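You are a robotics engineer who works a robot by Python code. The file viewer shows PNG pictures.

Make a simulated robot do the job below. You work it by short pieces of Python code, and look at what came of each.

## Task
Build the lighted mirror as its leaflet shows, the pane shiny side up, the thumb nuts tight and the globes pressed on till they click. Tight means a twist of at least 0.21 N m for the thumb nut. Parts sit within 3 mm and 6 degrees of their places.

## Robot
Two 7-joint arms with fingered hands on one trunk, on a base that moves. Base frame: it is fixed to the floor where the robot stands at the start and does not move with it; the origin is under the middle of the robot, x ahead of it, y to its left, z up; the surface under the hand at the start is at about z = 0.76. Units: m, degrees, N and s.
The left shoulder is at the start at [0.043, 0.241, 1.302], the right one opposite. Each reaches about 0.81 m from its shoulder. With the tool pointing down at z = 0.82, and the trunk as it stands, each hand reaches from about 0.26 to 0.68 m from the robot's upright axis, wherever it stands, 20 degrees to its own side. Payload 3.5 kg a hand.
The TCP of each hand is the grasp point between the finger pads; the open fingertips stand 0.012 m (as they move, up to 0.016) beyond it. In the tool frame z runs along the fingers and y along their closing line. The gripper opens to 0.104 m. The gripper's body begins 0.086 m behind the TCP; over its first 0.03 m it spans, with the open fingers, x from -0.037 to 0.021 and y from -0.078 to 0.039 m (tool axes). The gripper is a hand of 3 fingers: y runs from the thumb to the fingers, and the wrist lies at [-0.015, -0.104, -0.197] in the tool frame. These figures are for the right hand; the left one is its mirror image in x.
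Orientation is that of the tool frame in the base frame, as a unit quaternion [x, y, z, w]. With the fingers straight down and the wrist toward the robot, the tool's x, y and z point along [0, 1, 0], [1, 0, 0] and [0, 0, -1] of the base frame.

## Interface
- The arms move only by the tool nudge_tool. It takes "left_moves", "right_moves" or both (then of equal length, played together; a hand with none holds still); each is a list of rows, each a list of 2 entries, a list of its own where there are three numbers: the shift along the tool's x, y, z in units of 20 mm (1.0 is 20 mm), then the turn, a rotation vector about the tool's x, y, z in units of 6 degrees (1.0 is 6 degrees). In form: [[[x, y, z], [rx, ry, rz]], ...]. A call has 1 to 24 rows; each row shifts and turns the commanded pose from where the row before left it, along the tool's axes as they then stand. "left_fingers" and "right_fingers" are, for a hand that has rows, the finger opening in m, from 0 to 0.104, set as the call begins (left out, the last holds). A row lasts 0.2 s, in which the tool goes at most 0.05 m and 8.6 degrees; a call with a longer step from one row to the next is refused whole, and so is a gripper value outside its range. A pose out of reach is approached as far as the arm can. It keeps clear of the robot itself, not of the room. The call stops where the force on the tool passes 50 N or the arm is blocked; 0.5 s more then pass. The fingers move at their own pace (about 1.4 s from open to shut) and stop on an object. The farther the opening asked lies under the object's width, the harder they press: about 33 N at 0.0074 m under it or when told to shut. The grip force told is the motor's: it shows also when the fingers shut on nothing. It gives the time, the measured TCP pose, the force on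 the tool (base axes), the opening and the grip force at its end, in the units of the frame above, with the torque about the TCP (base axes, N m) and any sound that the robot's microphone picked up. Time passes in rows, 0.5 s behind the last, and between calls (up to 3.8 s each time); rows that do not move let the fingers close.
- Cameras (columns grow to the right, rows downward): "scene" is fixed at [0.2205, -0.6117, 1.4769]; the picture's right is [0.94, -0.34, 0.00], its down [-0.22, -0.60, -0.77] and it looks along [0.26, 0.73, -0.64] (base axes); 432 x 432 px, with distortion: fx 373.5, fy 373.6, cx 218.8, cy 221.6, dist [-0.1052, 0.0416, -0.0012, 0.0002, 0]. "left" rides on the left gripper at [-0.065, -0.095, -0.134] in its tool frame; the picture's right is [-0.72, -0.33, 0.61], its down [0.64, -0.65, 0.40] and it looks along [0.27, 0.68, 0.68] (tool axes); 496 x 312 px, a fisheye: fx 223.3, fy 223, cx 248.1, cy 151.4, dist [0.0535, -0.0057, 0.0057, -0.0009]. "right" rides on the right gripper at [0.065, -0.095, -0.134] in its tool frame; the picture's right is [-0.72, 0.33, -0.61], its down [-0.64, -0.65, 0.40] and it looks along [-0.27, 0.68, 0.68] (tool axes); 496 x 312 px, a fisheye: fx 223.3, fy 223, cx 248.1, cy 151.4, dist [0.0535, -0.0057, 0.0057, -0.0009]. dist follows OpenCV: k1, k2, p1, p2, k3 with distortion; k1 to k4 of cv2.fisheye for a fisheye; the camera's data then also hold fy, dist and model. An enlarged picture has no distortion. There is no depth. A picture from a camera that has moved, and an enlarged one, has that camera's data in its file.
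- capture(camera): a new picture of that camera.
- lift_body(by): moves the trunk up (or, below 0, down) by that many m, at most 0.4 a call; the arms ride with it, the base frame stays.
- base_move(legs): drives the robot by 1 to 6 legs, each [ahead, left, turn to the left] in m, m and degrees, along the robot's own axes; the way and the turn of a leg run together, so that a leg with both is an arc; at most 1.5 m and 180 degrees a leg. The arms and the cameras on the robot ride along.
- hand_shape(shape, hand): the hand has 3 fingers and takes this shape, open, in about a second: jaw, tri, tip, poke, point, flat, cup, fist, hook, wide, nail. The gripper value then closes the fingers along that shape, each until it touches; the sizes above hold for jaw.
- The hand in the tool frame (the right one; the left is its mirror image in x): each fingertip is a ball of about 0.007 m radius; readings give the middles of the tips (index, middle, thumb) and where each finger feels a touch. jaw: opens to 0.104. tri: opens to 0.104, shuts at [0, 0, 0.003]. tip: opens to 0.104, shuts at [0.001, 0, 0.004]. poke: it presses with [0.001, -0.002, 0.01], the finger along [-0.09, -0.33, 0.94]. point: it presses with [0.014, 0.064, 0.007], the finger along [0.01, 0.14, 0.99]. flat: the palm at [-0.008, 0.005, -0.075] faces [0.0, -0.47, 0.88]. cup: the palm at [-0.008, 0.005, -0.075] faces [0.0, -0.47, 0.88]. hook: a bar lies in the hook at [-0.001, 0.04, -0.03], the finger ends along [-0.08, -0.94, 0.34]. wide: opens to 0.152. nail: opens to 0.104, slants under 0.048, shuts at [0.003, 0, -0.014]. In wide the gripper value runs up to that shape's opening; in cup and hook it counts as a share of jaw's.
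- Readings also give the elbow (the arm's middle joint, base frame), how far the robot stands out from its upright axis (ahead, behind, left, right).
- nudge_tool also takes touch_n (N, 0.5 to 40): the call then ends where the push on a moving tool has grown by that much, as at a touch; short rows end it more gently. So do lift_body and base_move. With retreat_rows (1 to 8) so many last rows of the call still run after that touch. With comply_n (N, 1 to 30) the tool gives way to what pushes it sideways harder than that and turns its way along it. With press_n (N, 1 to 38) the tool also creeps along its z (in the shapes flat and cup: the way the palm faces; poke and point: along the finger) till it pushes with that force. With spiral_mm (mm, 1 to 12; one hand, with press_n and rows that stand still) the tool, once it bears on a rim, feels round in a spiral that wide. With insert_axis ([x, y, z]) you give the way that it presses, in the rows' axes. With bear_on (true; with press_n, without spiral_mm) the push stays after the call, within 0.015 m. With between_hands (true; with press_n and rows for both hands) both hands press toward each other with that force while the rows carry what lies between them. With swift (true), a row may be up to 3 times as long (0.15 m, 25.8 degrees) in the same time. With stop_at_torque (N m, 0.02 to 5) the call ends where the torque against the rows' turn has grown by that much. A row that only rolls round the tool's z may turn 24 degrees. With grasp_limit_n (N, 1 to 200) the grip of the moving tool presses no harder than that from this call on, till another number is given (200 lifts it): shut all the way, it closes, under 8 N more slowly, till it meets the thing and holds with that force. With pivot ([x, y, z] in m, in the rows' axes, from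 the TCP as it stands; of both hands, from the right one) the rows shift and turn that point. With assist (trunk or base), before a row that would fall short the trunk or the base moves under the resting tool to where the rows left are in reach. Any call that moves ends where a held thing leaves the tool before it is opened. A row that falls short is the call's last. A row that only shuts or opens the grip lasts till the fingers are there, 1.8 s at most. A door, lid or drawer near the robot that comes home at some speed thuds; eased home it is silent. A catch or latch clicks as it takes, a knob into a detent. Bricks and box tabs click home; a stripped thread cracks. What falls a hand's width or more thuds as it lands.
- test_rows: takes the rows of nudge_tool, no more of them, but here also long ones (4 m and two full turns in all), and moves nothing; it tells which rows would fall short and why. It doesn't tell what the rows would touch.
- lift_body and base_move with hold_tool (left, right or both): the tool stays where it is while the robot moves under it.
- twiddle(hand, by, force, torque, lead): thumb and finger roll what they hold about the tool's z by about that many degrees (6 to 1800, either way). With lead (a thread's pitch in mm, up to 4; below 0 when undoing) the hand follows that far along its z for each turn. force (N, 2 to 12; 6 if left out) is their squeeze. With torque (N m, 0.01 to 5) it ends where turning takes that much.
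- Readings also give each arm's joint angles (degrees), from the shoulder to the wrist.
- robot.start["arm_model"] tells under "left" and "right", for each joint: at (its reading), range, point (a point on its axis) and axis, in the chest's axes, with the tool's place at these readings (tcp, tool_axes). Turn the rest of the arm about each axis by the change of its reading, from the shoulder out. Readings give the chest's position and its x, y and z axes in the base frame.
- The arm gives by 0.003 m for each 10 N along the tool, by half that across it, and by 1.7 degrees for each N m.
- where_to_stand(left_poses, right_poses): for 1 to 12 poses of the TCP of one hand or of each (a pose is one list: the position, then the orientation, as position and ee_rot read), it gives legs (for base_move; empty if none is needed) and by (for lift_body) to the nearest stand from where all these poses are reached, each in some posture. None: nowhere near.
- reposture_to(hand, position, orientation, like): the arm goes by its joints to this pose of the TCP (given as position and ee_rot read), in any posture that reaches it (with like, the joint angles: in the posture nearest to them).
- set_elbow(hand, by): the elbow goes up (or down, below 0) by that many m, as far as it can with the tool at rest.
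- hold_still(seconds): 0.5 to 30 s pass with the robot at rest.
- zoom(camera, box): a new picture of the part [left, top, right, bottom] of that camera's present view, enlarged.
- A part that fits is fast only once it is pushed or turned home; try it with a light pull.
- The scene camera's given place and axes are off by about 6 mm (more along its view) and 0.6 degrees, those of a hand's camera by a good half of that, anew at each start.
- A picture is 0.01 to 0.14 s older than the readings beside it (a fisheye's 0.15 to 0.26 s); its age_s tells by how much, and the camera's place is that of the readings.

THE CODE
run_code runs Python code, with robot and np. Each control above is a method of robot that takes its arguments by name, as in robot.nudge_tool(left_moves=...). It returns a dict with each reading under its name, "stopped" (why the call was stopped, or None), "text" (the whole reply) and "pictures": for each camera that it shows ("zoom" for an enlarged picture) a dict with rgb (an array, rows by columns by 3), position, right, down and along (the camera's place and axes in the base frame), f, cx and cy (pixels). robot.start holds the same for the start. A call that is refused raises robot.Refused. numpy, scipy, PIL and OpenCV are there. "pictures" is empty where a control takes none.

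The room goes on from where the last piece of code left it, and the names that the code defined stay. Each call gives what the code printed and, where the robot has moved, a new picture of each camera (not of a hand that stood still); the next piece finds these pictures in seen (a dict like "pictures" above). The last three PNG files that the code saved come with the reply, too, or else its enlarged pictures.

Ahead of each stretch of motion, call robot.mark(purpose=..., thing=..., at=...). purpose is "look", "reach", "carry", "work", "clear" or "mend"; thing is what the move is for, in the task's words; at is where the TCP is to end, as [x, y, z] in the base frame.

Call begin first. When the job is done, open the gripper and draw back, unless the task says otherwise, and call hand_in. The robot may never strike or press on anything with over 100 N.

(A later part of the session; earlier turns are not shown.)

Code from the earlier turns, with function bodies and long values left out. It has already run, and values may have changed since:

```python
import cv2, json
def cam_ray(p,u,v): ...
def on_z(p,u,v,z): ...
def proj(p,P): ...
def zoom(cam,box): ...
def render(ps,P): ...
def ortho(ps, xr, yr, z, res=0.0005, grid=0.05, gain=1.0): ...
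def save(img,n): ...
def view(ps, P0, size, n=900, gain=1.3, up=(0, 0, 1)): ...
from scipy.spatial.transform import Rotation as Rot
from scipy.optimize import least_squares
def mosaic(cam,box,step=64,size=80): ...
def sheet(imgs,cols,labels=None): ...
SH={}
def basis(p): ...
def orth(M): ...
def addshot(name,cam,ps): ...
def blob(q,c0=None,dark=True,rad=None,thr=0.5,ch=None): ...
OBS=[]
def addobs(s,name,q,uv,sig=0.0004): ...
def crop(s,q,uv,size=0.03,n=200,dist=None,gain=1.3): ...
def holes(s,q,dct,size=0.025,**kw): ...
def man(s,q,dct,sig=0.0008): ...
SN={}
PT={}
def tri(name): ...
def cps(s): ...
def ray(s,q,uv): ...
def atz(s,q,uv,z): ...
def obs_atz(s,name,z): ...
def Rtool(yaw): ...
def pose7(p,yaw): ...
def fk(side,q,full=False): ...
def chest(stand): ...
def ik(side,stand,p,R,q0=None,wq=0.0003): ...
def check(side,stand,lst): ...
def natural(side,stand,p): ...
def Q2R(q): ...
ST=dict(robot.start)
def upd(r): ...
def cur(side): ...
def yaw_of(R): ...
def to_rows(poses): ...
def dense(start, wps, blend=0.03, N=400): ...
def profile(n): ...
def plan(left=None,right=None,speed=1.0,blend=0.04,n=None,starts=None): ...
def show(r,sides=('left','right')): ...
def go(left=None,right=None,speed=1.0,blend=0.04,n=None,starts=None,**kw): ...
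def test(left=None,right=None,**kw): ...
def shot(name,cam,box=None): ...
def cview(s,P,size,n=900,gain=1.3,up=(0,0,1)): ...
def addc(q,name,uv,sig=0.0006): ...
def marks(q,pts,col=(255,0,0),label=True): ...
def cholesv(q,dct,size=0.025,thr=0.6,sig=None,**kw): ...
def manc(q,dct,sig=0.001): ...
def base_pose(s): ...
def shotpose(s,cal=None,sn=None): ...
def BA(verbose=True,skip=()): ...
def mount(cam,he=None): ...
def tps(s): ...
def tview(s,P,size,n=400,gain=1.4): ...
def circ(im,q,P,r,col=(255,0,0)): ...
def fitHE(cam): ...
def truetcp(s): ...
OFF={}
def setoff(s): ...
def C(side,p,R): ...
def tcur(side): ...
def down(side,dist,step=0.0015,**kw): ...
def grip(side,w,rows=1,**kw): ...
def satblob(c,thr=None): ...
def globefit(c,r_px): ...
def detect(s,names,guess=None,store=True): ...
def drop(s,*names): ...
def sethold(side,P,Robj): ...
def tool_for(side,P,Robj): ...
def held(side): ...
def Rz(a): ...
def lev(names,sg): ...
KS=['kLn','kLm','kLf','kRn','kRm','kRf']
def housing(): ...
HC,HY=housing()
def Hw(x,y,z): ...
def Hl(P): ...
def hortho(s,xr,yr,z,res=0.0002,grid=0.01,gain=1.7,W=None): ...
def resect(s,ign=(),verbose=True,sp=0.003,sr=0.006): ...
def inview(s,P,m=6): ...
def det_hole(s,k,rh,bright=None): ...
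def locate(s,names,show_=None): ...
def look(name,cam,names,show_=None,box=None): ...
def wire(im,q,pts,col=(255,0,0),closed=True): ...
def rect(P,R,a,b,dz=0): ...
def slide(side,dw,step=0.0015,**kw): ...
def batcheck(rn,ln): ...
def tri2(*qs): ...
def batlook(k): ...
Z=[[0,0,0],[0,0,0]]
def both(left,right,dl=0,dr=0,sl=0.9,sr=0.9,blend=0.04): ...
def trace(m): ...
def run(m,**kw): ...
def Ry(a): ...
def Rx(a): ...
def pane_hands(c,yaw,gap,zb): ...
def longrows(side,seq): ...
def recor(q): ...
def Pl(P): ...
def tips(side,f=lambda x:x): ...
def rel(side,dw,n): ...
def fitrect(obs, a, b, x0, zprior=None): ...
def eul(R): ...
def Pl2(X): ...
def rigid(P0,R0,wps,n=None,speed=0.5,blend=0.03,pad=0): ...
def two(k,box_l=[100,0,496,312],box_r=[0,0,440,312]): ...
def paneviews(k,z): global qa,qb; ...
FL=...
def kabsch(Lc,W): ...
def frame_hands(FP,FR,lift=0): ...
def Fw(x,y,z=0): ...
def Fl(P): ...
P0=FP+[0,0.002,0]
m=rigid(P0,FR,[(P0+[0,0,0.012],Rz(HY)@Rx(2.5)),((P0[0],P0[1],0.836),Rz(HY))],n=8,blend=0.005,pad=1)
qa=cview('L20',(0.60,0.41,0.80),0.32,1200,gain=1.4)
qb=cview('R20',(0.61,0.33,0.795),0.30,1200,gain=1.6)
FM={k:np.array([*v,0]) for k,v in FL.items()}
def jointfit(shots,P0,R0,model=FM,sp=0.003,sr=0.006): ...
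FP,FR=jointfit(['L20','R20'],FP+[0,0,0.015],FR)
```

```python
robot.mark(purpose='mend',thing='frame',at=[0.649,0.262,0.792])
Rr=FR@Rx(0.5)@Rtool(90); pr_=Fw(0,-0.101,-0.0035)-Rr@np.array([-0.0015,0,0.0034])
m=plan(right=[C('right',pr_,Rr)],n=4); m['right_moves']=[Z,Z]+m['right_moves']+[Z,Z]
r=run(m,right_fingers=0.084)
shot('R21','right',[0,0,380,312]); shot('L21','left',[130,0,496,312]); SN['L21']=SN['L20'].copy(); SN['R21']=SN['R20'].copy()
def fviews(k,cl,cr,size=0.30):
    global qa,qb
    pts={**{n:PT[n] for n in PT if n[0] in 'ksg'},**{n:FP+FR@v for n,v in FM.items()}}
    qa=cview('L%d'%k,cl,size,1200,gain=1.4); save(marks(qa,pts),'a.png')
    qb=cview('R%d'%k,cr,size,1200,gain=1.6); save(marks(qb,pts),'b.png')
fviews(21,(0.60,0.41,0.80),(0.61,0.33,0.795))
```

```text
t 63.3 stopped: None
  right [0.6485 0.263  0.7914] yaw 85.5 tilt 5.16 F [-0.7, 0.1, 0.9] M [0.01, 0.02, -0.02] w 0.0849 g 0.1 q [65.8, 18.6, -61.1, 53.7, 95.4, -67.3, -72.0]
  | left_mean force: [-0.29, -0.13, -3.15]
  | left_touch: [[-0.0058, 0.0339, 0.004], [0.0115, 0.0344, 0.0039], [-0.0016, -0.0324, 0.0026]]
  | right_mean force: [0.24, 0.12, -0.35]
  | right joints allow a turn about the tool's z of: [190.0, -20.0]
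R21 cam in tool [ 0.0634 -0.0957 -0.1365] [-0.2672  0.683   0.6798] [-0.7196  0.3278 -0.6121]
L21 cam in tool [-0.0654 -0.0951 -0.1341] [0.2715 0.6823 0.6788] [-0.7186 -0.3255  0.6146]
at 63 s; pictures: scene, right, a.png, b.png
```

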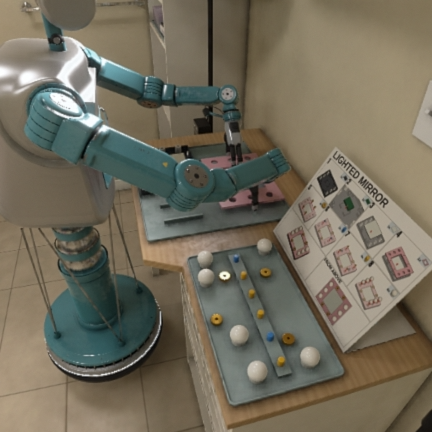

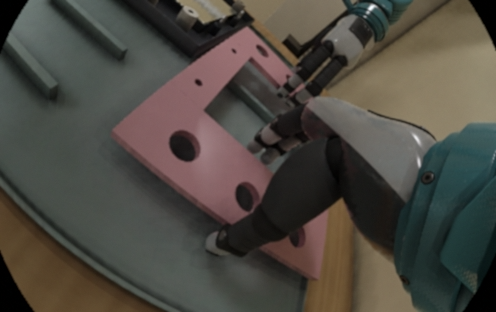

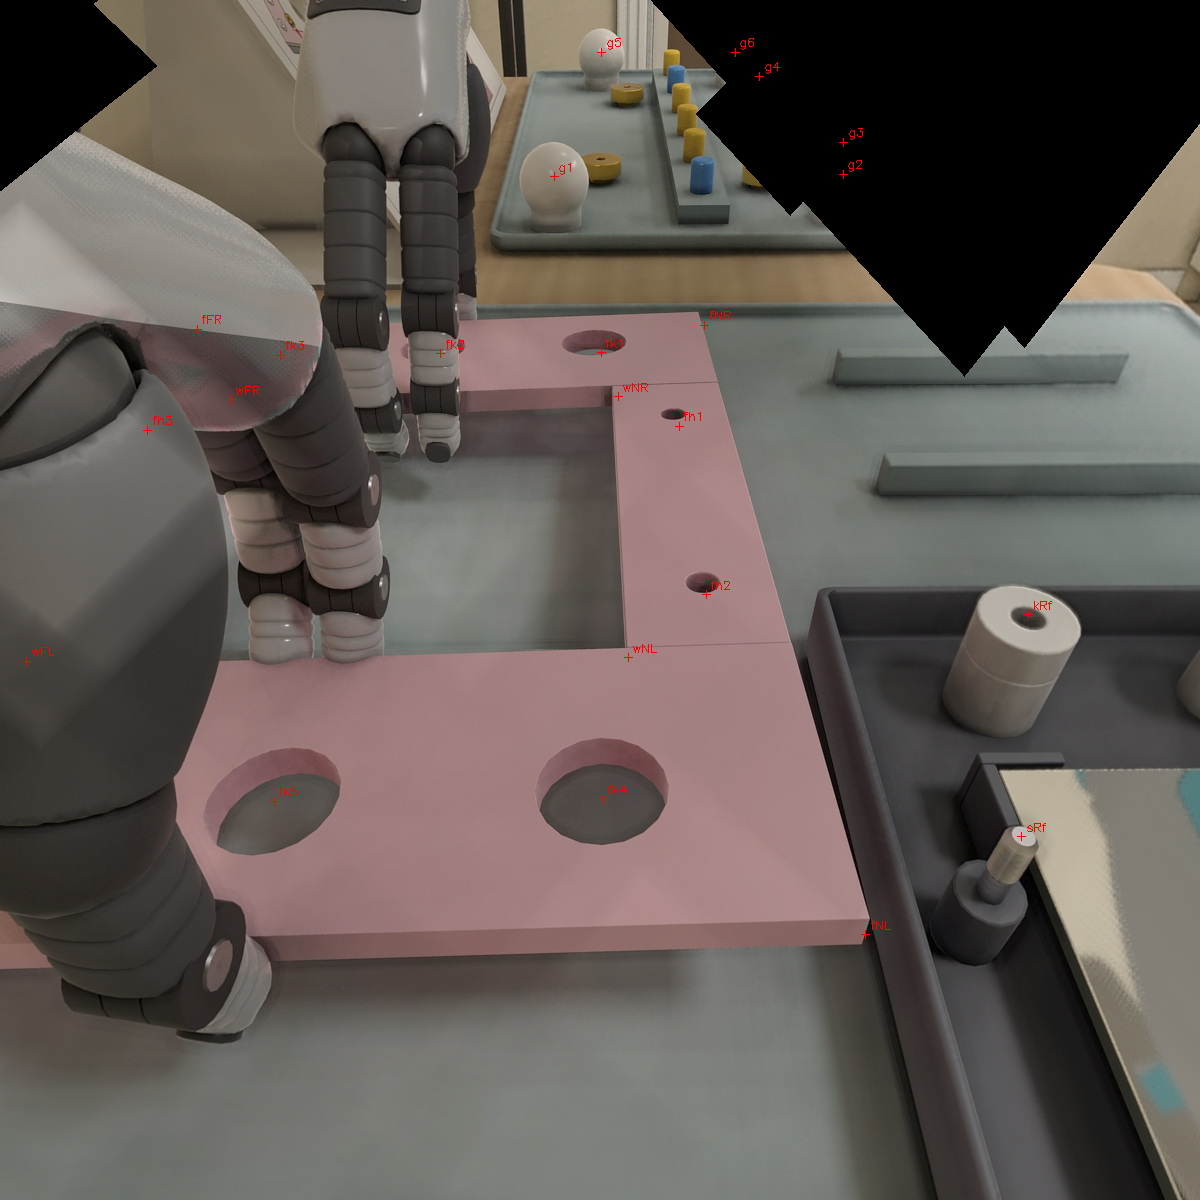

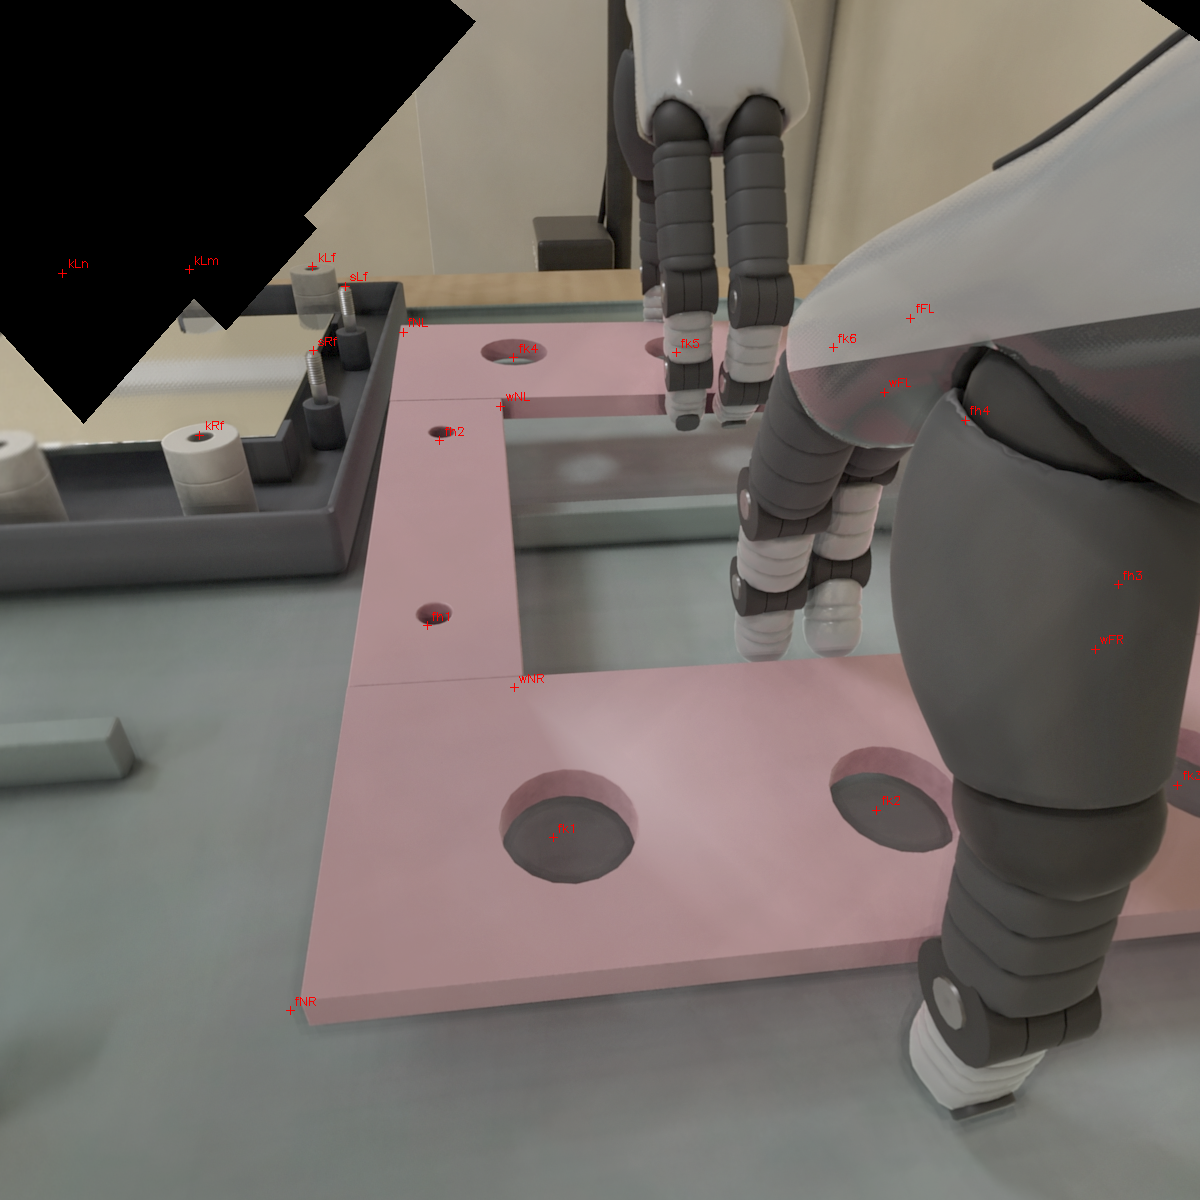

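```python
manc(qa,{'fk4':(602,791),'fk5':(272,801),'fk1':(593,342),'fNL':(869,918),'fNR':(698,312),'wNL':(627,647),'wNR':(612,386),'sRf':(1022,835),'kRf':(1028,618),'fh1':(673,414),'fh2':(702,582),'g1':(554,175),'g5':(601,51),'e1':(702,175)},0.001)
manc(qb,{'fk1':(569,826),'fk2':(891,799),'fk4':(514,352),'wNR':(523,675),'wNL':(502,398),'fNR':(301,1000),'fNL':(404,325),'sRf':(314,354),'sLf':(345,287),'kRf':(200,437),'kLf':(313,268),'fh1':(434,613),'fh2':(441,432)},0.001)
FP,FR=jointfit(['L21','R21'],FP,FR); print(FP,eul(FR))
print(tips('left',Fl),tips('right',Fl))
```

```text
rms 1.24 [('L21', 'sRf', 2.0), ('L21', 'kRf', 2.0), ('L21', 'e1', 2.3), ('R21', 'fNL', 1.8)]
  L21 true-reading [0.8787 2.8532 0.3084] [0.45   0.3975 0.1534]
  R21 true-reading [ 0.5637  0.0315 -0.008 ] [-0.1599  0.3078  0.2088]
[0.6598 0.3634 0.8015] [ 4.1824  1.8843 -3.4816]
[[-0.0064  0.0652 -0.0021]
 [ 0.0109  0.0647 -0.0014]
 [ 0.0002  0.1405 -0.0041]] [[-0.0096 -0.0517 -0.0065]
 [ 0.0069 -0.0525 -0.006 ]
 [-0.0047 -0.1516 -0.0066]]
at 63 s; pictures: none, as the robot has not moved
```

```python
r=run({'right_moves':rel('right',[0.0025,0.0005,0.0029],2)+[Z]})
r=grip('right',0.050,rows=5,grasp_limit_n=20)
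print(ST['left_fingertips'])
```

```text
t 64.0 stopped: None
  right [0.6509 0.2649 0.7936] yaw 85.5 tilt 5.16 F [-0.7, 0.0, -0.1] M [0.01, 0.01, -0.01] w 0.0849 g 0.0 q [66.3, 18.1, -61.0, 53.0, 95.4, -67.5, -72.0]
  | left_touch: [[-0.0063, 0.0338, 0.0045], [0.0109, 0.0344, 0.0042], [-0.0001, -0.0328, 0.0036]]
  | right joints allow a turn about the tool's z of: [190.0, -20.0]
t 65.6 stopped: None
  right [0.6503 0.2627 0.7941] yaw 85.5 tilt 5.16 F [-0.1, 0.2, 1.0] M [-0.02, 0.01, 0.03] w 0.0593 g 19.3 q [66.3, 18.1, -61.0, 52.8, 95.4, -67.6, -72.1]
  | left_mean force: [0.18, 0.34, -2.69]
  | left_touch: [[-0.0057, 0.0338, 0.0038], [0.0108, 0.0338, 0.0041], [0.0001, -0.0332, 0.0019]]
  | right_mean force: [-0.12, -0.34, 0.11]
  | right_touch: [[0.0064, 0.0307, 0.0038], [-0.0115, 0.0314, 0.0052], [0.0001, -0.0357, 0.0027]]
  | right joints allow a turn about the tool's z of: [190.0, -20.0]
  tips [[0.0056, 0.0348, 0.0043], [-0.0113, 0.0359, 0.0043], [-0.0001, -0.0408, 0.0029]]
[[-0.0059, 0.0376, 0.0043], [0.0114, 0.0379, 0.004], [-0.0001, -0.0393, 0.0035]]
at 66 s; pictures: scene, right
```

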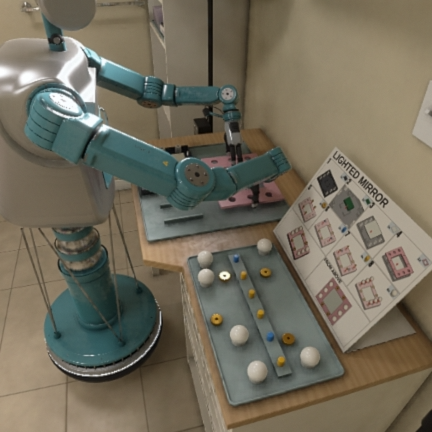

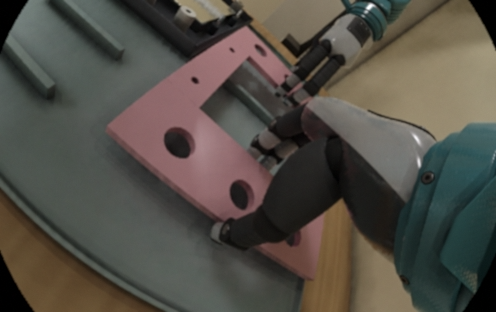

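```python
robot.mark(purpose='carry',thing='frame',at=[0.4387,0.4395,0.803])
m=rigid(FP,FR,[((FP[0]-0.005,FP[1]+0.004,0.838),Rz(HY)),((HC[0],HC[1],0.835),Rz(HY))],speed=0.55,blend=0.02,pad=2)
Rr=cur('right')[1]
for i in range(3): m['right_moves'][i][0]=list(np.array(m['right_moves'][i][0])+Rr.T@np.array([0,0,0.0012])/0.02)
print(len(m['left_moves']),robot.test_rows(**m)['text'])
r=run(m); print(ST['left_fingertips'],ST['right_fingertips'])
FP,FR=np.array([HC[0],HC[1],0.837]),Rz(HY)
shot('R22','right',[0,0,400,312]); shot('L22','left',[100,0,496,312])
fviews(22,(0.42,0.57,0.82),(0.41,0.50,0.82),0.28)
```

```text
16 every row is in reach
left fingertips at the last pose, as now bent (base frame): [[0.443, 0.603, 0.831], [0.46, 0.601, 0.831], [0.456, 0.678, 0.828]]
right fingertips at the last pose, as now bent (base frame): [[0.433, 0.476, 0.834], [0.45, 0.475, 0.835], [0.432, 0.4, 0.834]]
t 68.9 stopped: None
  left [0.4538 0.6398 0.8337] yaw -95.5 tilt 3.90 F [-0.3, -1.7, 0.4] M [0.02, -0.03, -0.07] w 0.0603 g 17.9 q [9.8, 73.4, -20.6, 118.9, 102.7, -60.9, -69.5]
  right [0.4339 0.4393 0.837 ] yaw 84.7 tilt 1.90 F [-0.1, 0.9, -1.8] M [-0.26, 0.01, -0.08] w 0.0589 g 19.9 q [58.7, 17.0, -76.7, 112.6, 54.6, -65.3, -3.6]
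  | left_mean force: [-0.01, -0.6, -0.09]
  | left_touch: [[-0.0057, 0.0326, 0.004], [0.0109, 0.0332, 0.0031], [0.0005, -0.0342, 0.0032]]
  | right_mean force: [0.28, 0.9, -2.17]
  | right_touch: [[0.0059, 0.0313, 0.0035], [-0.0106, 0.0309, 0.0046], [-0.0003, -0.0352, 0.0024]]
  | left joints allow a turn about the tool's z of: [190.0, -30.0]
  | right joints allow a turn about the tool's z of: [60.0, -180.0]
[[-0.0059, 0.0376, 0.0043], [0.0114, 0.0379, 0.004], [-0.0001, -0.0395, 0.0031]] [[0.0056, 0.0348, 0.0043], [-0.0113, 0.0359, 0.0043], [-0.0001, -0.0408, 0.0029]]
R22 cam in tool [ 0.0637 -0.094  -0.1367] [-0.2689  0.6841  0.678 ] [-0.7193  0.3255 -0.6137]
L22 cam in tool [-0.0669 -0.0959 -0.1326] [0.2701 0.6858 0.6758] [-0.7179 -0.3243  0.616 ]
at 69 s; pictures: scene, right, left, a.png, b.png
```

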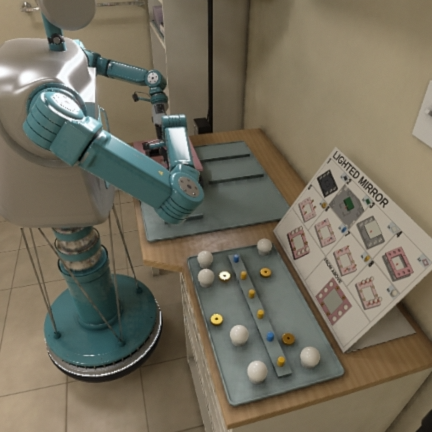

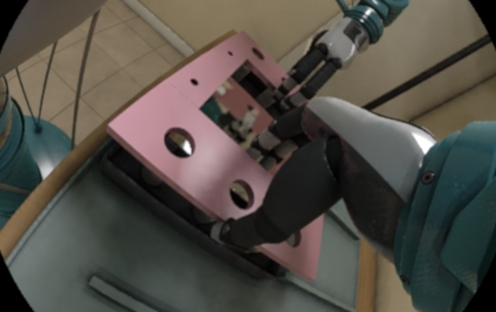

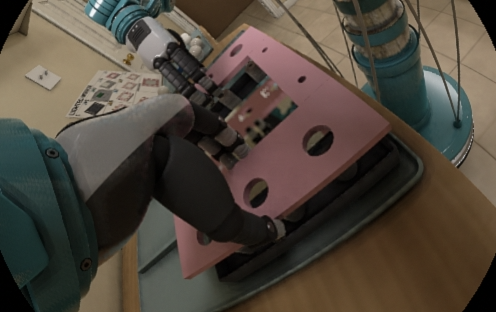

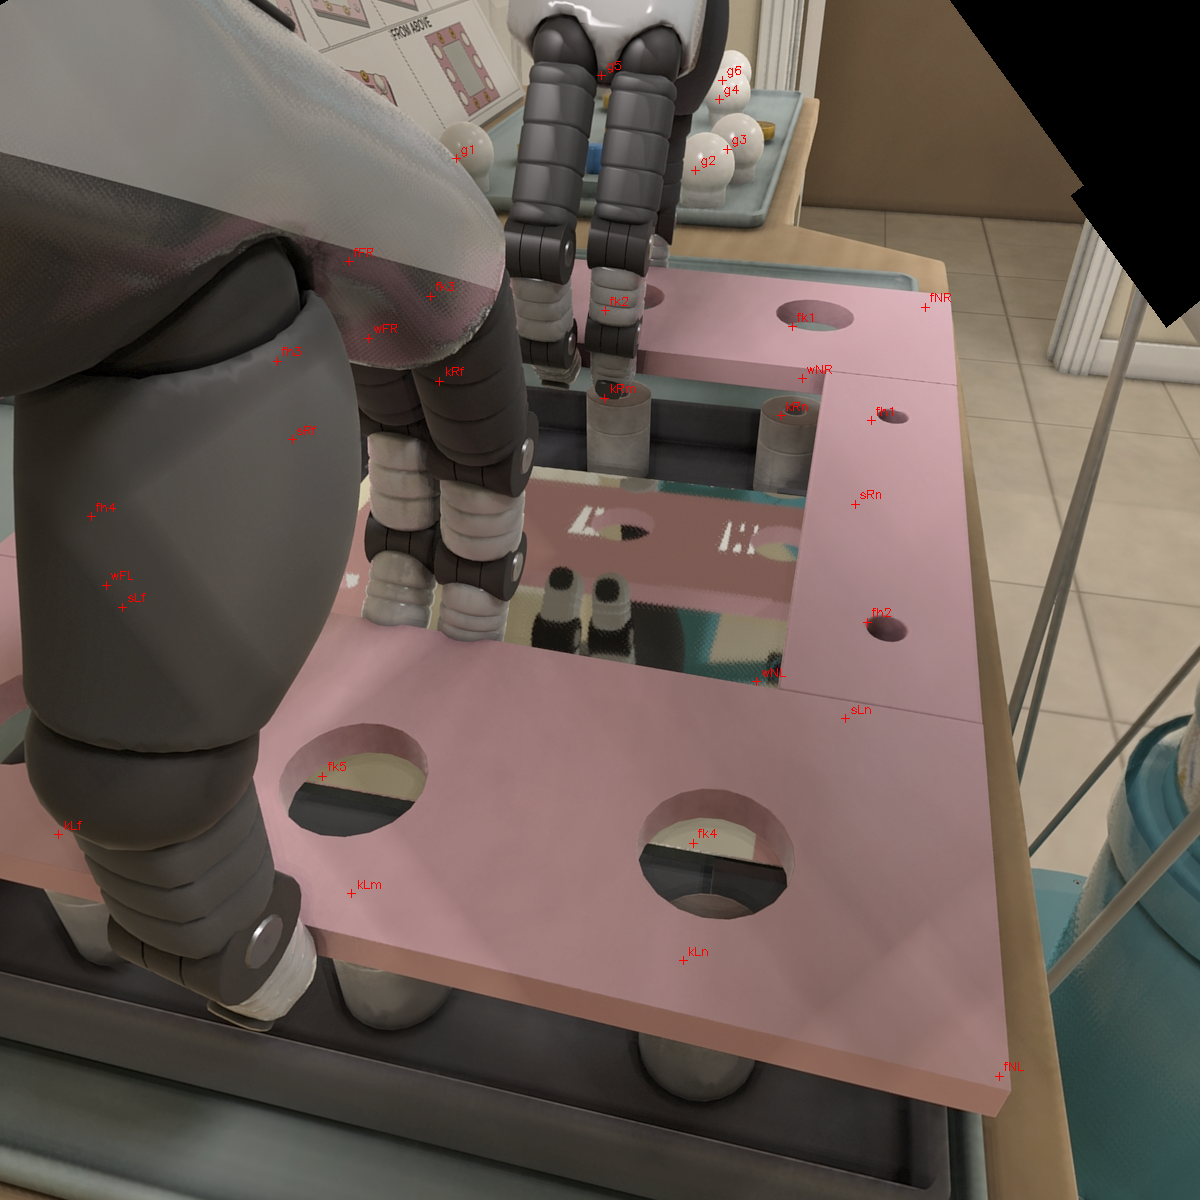

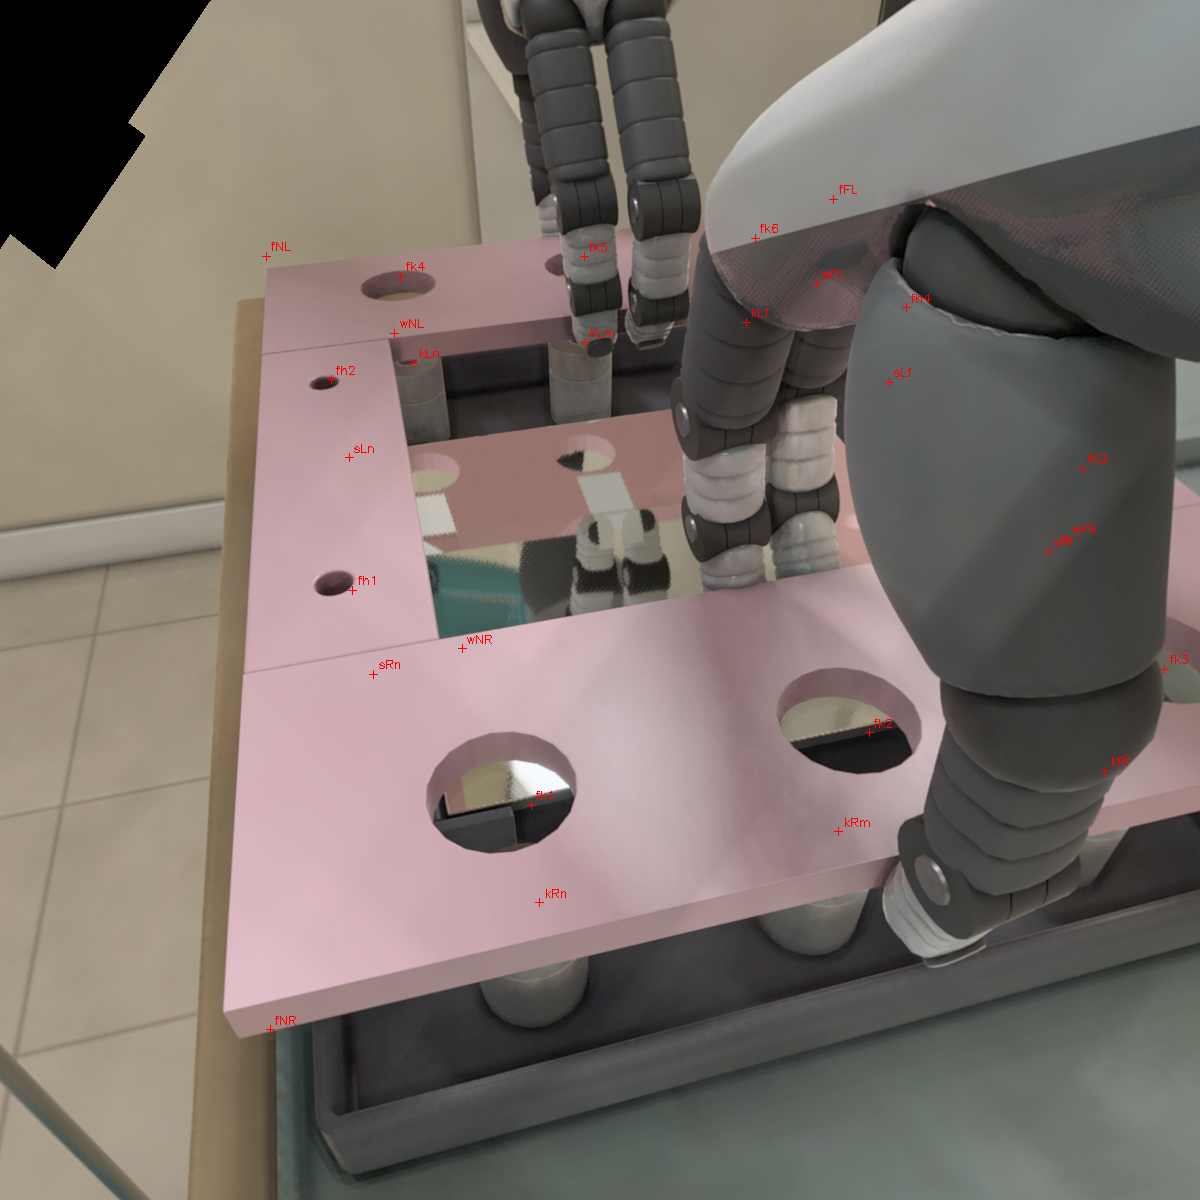

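```python
def circfit(s,Cn,r0,span=70,win=0.002,fixr=True,sign=1,facing=True,ret=False,R=None,chan=None):
    # edge of a horizontal circle, on the side facing the camera; returns centre on that plane
    ps=cps(s); o=ps[0]['position']; a0=np.arctan2(o[1]-Cn[1],o[0]-Cn[0]) if facing is True else facing; c=np.array(Cn,float); r=r0
    for w in(win,win/2):
        an=a0+np.radians(np.linspace(-span,span,41)); rs=np.arange(r-w,r+w,0.00005)
        Pp=c+np.stack([np.cos(an)[:,None]*rs,np.sin(an)[:,None]*rs,0*an[:,None]*rs],-1)
        g=render(ps,Pp).astype(np.float32); g=g.mean(-1) if chan is None else g@np.array(chan,np.float32); g=cv2.GaussianBlur(g,(0,0),sigmaX=2.5,sigmaY=0.6)
        dg=sign*(g[:,:-4]-g[:,4:]); j=dg.argmax(1)+2; st_=dg.max(1); ok=st_>0.3*np.median(st_)
        pts=Pp[np.arange(len(an)),j][ok][:,:2]
        f=(lambda x:np.hypot(*(pts-x[:2]).T)-r0) if fixr else (lambda x:np.hypot(*(pts-x[:2]).T)-x[2])
        res=least_squares(f,[c[0],c[1]] if fixr else [c[0],c[1],r],loss='cauchy',f_scale=0.00012,x_scale=0.001); c[:2]=res.x[:2]; r=r0 if fixr else res.x[2]
    return c,r,np.median(np.abs(res.fun)),(np.abs(res.fun)<0.00025).mean()
for s,ks in(('R3',['kLn','kLm','kRm']),('L3',['kLf','kLm','kRm']),('L16',['kLm','kRn']),('L17',['kRf','kRm','kRn'])):
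    for k in ks:
        c,r_,er,fr=circfit(s,[PT[k][0],PT[k][1],0.774],0.0123,fixr=False); o=shotpose(s)[0]; u=(o-c)[:2]; hd=np.linalg.norm(u); u/=hd
        dd=(c-PT[k])[:2]; print(s,k,'r %.2f along %.2f across %.2f front %.2f slope %.2f'%(r_*1000,dd@u*1000,(dd[0]*u[1]-dd[1]*u[0])*1000,(dd@u+r_)*1000,hd/(o[2]-0.774)),round(er*1000,2),fr)
```

```text
R3 kLn r 11.11 along 0.23 across -0.17 front 11.34 slope 0.99 0.11 0.6585365853658537
R3 kLm r 11.78 along -1.15 across -0.19 front 10.63 slope 1.03 0.04 0.926829268292683
R3 kRm r 11.40 along -0.16 across -0.15 front 11.24 slope 0.26 0.01 1.0
L3 kLf r 11.17 along -0.17 across 0.00 front 11.00 slope 0.46 0.05 1.0
L3 kLm r 11.23 along -0.12 across -0.07 front 11.11 slope 0.25 0.01 1.0
L3 kRm r 12.13 along -1.40 across 0.36 front 10.73 slope 0.78 0.04 0.9090909090909091
L16 kLm r 11.35 along 0.06 across 0.15 front 11.41 slope 0.25 0.01 1.0
L16 kRn r 11.47 along 1.31 across -1.24 front 12.79 slope 1.45 0.35 0.39473684210526316
L17 kRf r 11.57 along -0.77 across 0.43 front 10.80 slope 1.43 0.13 0.6666666666666666
L17 kRm r 11.51 along -0.64 across 0.01 front 10.87 slope 1.44 0.12 0.6842105263157895
L17 kRn r 11.59 along -1.14 across -0.09 front 10.45 slope 1.58 0.07 0.8048780487804879
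at 69 s; pictures: none, as the robot has not moved
```

```python
for k in KS: PT['B'+k[1:]]=np.array([PT[k][0],PT[k][1],0.7744])
def addP(s,name,X,sig):
    o,R=shotpose(s); dd=np.array(X)-o; t=np.linalg.norm(dd)
    OBS[:]=[o_ for o_ in OBS if not(o_[0]==s and o_[1]==name)]; OBS.append((s,name,R.T@dd/t,sig/t))
def bases(s,ks,span=65,win=0.003):
    for k in ks:
        c,r_,er,fr=circfit(s,PT[k],0.0113,span=span,win=win); print('  ',s,k,np.round((c-PT[k])*1000,2),round(er*1000,2),round(fr,2))
        if fr>0.6: addP(s,k,c,0.0002)
        else: drop(s,k)
manc(qa,{'fk4':(716,854),'fk5':(353,780),'fk1':(815,315),'fNL':(1011,1089),'fNR':(951,294),'wNL':(779,688),'wNR':(825,372),'fh1':(892,416),'fh2':(887,628),'kRn':(795,411),'g2':(705,162),'g3':(738,140),'g6':(729,71),'g1':(465,150)},0.001)
manc(qb,{'fk1':(501,792),'fk2':(849,720),'fk4':(398,285),'wNR':(439,639),'wNL':(389,339),'fNR':(223,1011),'fNL':(269,269),'fh1':(334,583),'fh2':(324,382),'kLn':(408,362)},0.001)
FP,FR=jointfit(['L22','R22'],FP,FR)
for it in range(2):
    bases('L22',['BLn','BLm']); bases('R22',['BRn','BRm'])
    FP,FR=jointfit(['L22','R22'],FP,FR); print(Hl(FP),eul(Rz(-HY)@FR))
print(tips('left',Fl),tips('right',Fl))
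save(sheet([hortho('L22',(-0.12,0.09),(0.07,0.15),0.7744,0.0002,grid=0.02,gain=2.2),hortho('R22',(-0.12,0.09),(-0.15,-0.07),0.7744,0.0002,grid=0.02,gain=2.2)],2),'a.png')
```

```text
rms 0.86 []
  L22 true-reading [0.9483 1.4106 1.1556] [ 0.4099 -0.071   0.1773]
  R22 true-reading [2.574  0.2308 0.5745] [0.2613 0.1387 0.1   ]
   L22 BLn [ 0.12 -0.69  0.  ] 0.05 1.0
   L22 BLm [ 0.3  -0.56  0.  ] 0.05 0.92
   R22 BRn [0.2  0.15 0.  ] 0.0 1.0
   R22 BRm [-0.05  0.1   0.  ] 0.01 1.0
rms 0.89 []
  L22 true-reading [0.8749 1.7807 0.8209] [ 0.3717 -0.0153  0.1854]
  R22 true-reading [2.4914 0.2886 0.5977] [0.1794 0.1301 0.0953]
[-0.0008 -0.0006  0.8366] [-1.6954 -0.5041 -0.7068]
   L22 BLn [-0.   -0.24  0.  ] 0.04 1.0
   L22 BLm [ 0.07 -0.05  0.  ] 0.04 0.95
   R22 BRn [0.13 0.13 0.  ] 0.01 1.0
   R22 BRm [-0.11  0.08  0.  ] 0.0 1.0
rms 0.90 []
  L22 true-reading [0.8731 1.7903 0.8097] [ 0.3705 -0.0141  0.1856]
  R22 true-reading [2.4901 0.292  0.5958] [0.1776 0.129  0.0956]
[-0.0008 -0.0006  0.8366] [-1.6969 -0.5043 -0.7064]
[[-0.0063  0.0647 -0.0027]
 [ 0.011   0.0644 -0.0019]
 [-0.0006  0.1418 -0.0031]] [[-0.0058 -0.0655 -0.0047]
 [ 0.0111 -0.0643 -0.0044]
 [ 0.     -0.141  -0.0068]]
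at 69 s; pictures: a.png
```

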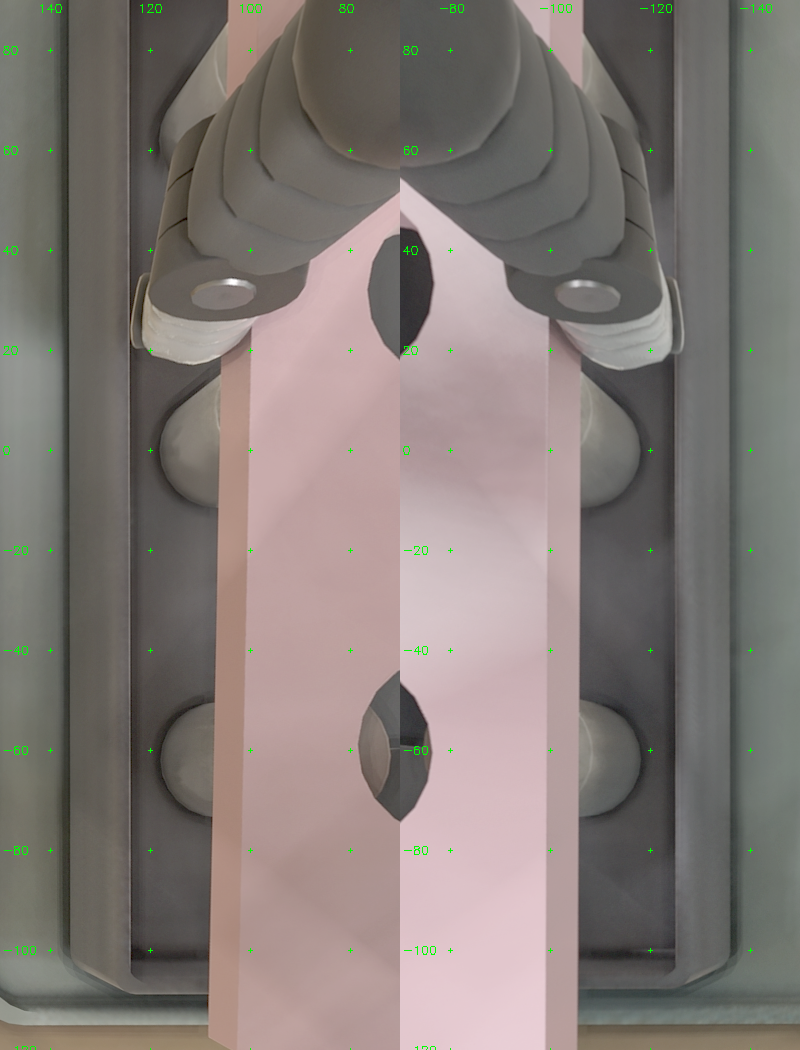

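```python
m=rigid(FP,FR,[(Hw(0,0,0.8222),Rz(HY)@Rx(-0.8))],n=5,pad=2)
Rr=cur('right')[1]
for i in range(4): m['right_moves'][i][0]=list(np.array(m['right_moves'][i][0])+Rr.T@np.array([0,0,-0.0007])/0.02)
r=run(m)
FP,FR=Hw(0,0,0.8208),Rz(HY)
shot('R23','right',[0,0,400,312]); shot('L23','left',[100,0,496,312]); SN['L23']=SN['L22'].copy(); SN['R23']=SN['R22'].copy()
# the frame keeps its place in each hand camera: reuse rays as first guesses, check in the pictures
fviews(23,(0.42,0.57,0.81),(0.41,0.50,0.81),0.28)
```

```text
t 70.4 stopped: None
  left [0.4525 0.6413 0.8196] yaw -94.8 tilt 2.93 F [-0.5, -1.3, -1.2] M [0.18, 0.01, 0.0] w 0.0599 g 18.7 q [10.0, 72.1, -22.0, 118.1, 100.2, -60.8, -68.7]
  right [0.4383 0.4414 0.8174] yaw 85.1 tilt 2.36 F [-0.6, 1.9, -1.0] M [-0.14, 0.01, -0.02] w 0.0587 g 20.0 q [57.8, 17.7, -78.3, 109.8, 55.4, -60.9, -6.5]
  | left_mean force: [-0.19, -1.3, -1.62]
  | left_touch: [[-0.0064, 0.0324, 0.004], [0.0109, 0.0332, 0.0044], [-0.0003, -0.0341, 0.0037]]
  | right_mean force: [-0.15, 1.19, -1.27]
  | right_touch: [[0.0057, 0.0313, 0.0041], [-0.0113, 0.0312, 0.004], [-0.0003, -0.0366, 0.0028]]
  | left joints allow a turn about the tool's z of: [190.0, -30.0]
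  | right joints allow a turn about the tool's z of: [80.0, -180.0]
R23 cam in tool [ 0.0635 -0.0957 -0.1382] [-0.2674  0.6833  0.6795] [-0.72    0.327  -0.6121]
L23 cam in tool [-0.0648 -0.0952 -0.1346] [0.2691 0.6828 0.6793] [-0.7195 -0.3263  0.613 ]
at 70 s; pictures: scene, right, left, a.png, b.png
```

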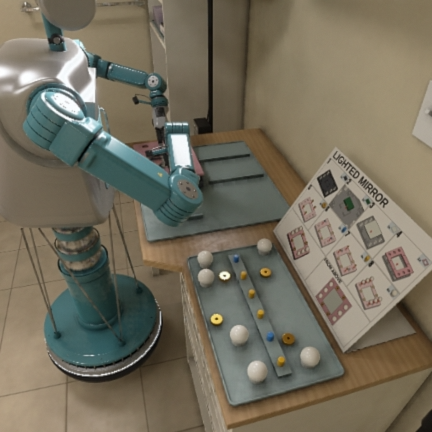

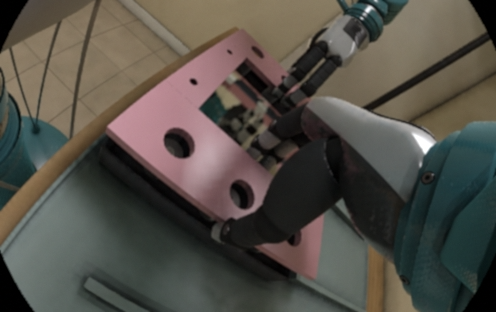

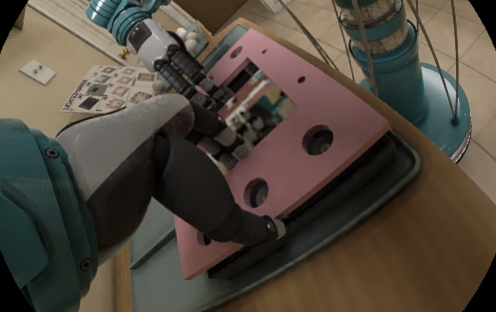

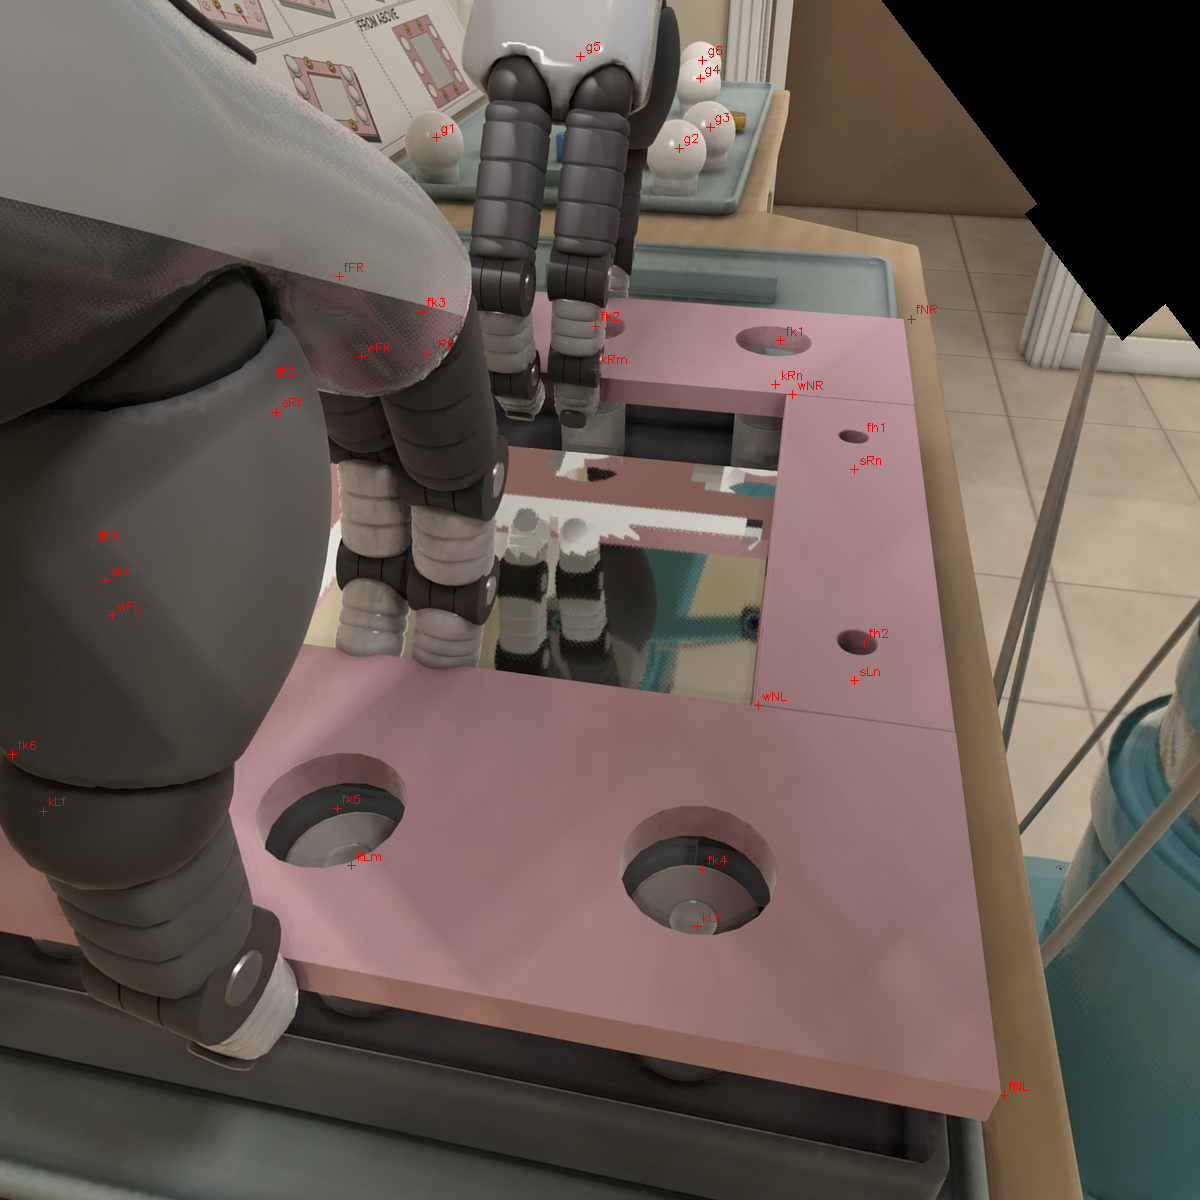

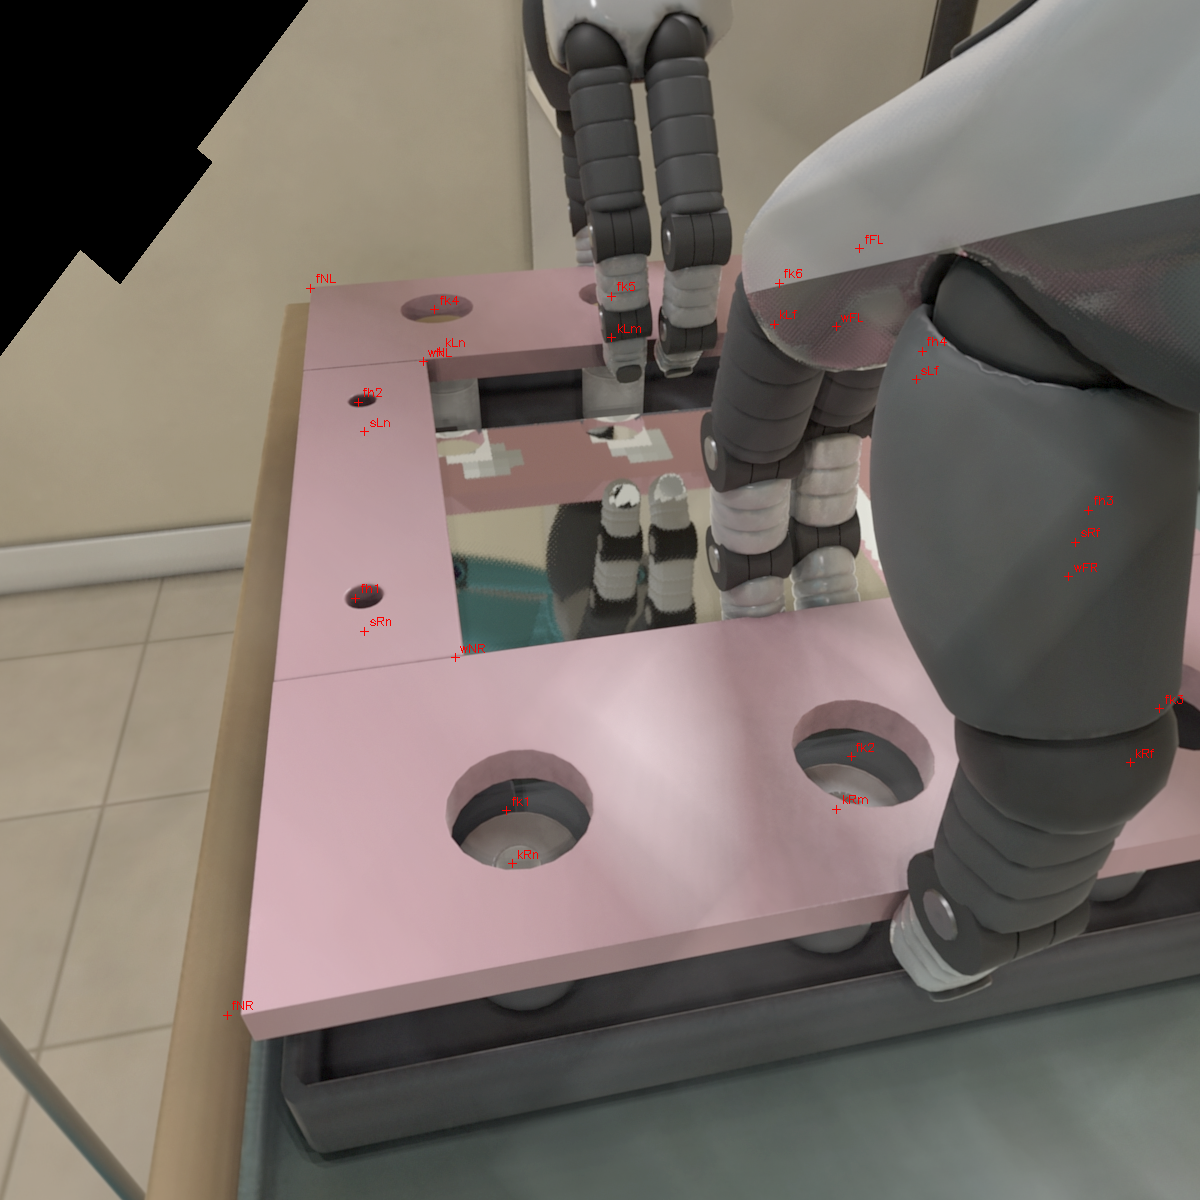

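```python
manc(qa,{'fk4':(698,870),'fk5':(331,810),'fk1':(773,341),'fNL':(1001,1092),'fNR':(904,320),'wNL':(752,704),'wNR':(786,395),'fh1':(853,436),'fh2':(857,642),'kLn':(693,921),'g2':(677,147),'g1':(434,138)},0.001)
manc(qb,{'fk1':(520,810),'fk2':(863,753),'fk4':(437,308),'wNR':(463,656),'wNL':(427,361),'fNR':(240,1013),'fNL':(312,288),'fh1':(364,596),'fh2':(362,400),'kRn':(518,864)},0.001)
FP,FR=jointfit(['L23','R23'],FP,FR)
def tops(s,ks,span=45,win=0.0015,r0=None):
    for k in ks:
        o=shotpose(s)[0]; a0=np.arctan2(PT[k][1]-o[1],PT[k][0]-o[0])
        c,r_,er,fr=circfit(s,PT[k],r0 or RK,span=span,win=win,facing=a0,chan=(1,0,-0.3)); print('  ',s,k,np.round((c-PT[k])*1000,2),round(er*1000,2),round(fr,2))
        if fr>0.6: addP(s,k,c,0.0002)
RK=np.mean([circfit(s,PT[k],0.0123,span=90,win=0.001,fixr=False,facing=np.arctan2(*(PT[k]-shotpose(s)[0])[1::-1]))[1] for s,k in(('R3','kRn'),('R3','kRm'),('L3','kLn'),('L3','kLm'))]); print(RK)
for it in range(2):
    tops('L23',['kLn','kLm']); tops('R23',['kRn','kRm']); bases('L23',['BLn','BLm'],span=35,win=0.0015); bases('R23',['BRn','BRm'],span=40,win=0.0015)
    FP,FR=jointfit(['L23','R23'],FP,FR); print(Hl(FP),eul(Rz(-HY)@FR))
for k in('fh1','fh2','fh3','fh4'): print(k,Hl(FP+FR@(FM[k]+[0,0,-0.007])))
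ims=[]
for s,k,fk_ in(('L23','kLn','fk4'),('L23','kLm','fk5'),('R23','kRn','fk1'),('R23','kRm','fk2')):
    q=cview(s,PT[k]+[0,0,0.008],0.045,400,gain=1.8); im=q['rgb'].copy(); an=np.linspace(0,2*np.pi,60); cc=np.stack([np.cos(an),np.sin(an),0*an],1)
    wire(im,q,PT[k]+cc*RK,(0,255,0)); wire(im,q,FP+(FM[fk_]+cc*0.0133)@FR.T); ims.append(im)
save(sheet(ims,4),'a.png')
```

```text
rms 0.82 []
  L23 true-reading [1.8299 2.0011 1.6343] [0.5339 0.0145 0.1613]
  R23 true-reading [ 1.4191 -0.2218  0.3461] [0.2782 0.1425 0.1636]
0.01147765035896218
   L23 kLn [-0.05 -0.02  0.  ] 0.01 1.0
   L23 kLm [-0.18  0.23  0.  ] 0.01 1.0
   R23 kRn [ 0.04 -0.04  0.  ] 0.01 1.0
   R23 kRm [-0.79 -0.18  0.  ] 0.02 1.0
   L23 BLn [-0.02  0.28  0.  ] 0.02 0.9
   L23 BLm [0.07 0.56 0.  ] 0.08 0.6
   R23 BRn [-0.03  0.11  0.  ] 0.04 1.0
   R23 BRm [-0.6  -0.03  0.  ] 0.05 0.82
rms 0.87 []
  L23 true-reading [1.8736 1.9791 1.8791] [0.5401 0.0328 0.1624]
  R23 true-reading [ 1.5025 -0.5262  1.0781] [0.1673 0.0228 0.1827]
[0.0006 0.0011 0.8205] [ 0.0419 -0.04    0.3468]
   L23 kLn [-0.02 -0.25  0.  ] 0.0 1.0
   L23 kLm [-0.04  0.02  0.  ] 0.0 1.0
   R23 kRn [0.22 0.06 0.  ] 0.0 1.0
   R23 kRm [-0.24  0.01  0.  ] 0.01 1.0
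   L23 BLn [-0.02  0.13  0.  ] 0.01 0.88
   L23 BLm [0.22 0.4  0.  ] 0.11 0.57
   R23 BRn [0.18 0.   0.  ] 0.03 1.0
   R23 BRm [-0.15 -0.06  0.  ] 0.05 0.82
rms 0.87 []
  L23 true-reading [1.8791 1.9719 1.8611] [0.5392 0.0275 0.1612]
  R23 true-reading [ 1.4987 -0.5151  1.0577] [0.1744 0.0076 0.1788]
[0.0006 0.0011 0.8205] [ 0.045  -0.0441  0.3443]
fh1 [-0.0865 -0.0443  0.8134]
fh2 [-0.087   0.0453  0.8134]
fh3 [ 0.0883 -0.0432  0.8135]
fh4 [0.0877 0.0464 0.8136]
at 70 s; pictures: a.png
```

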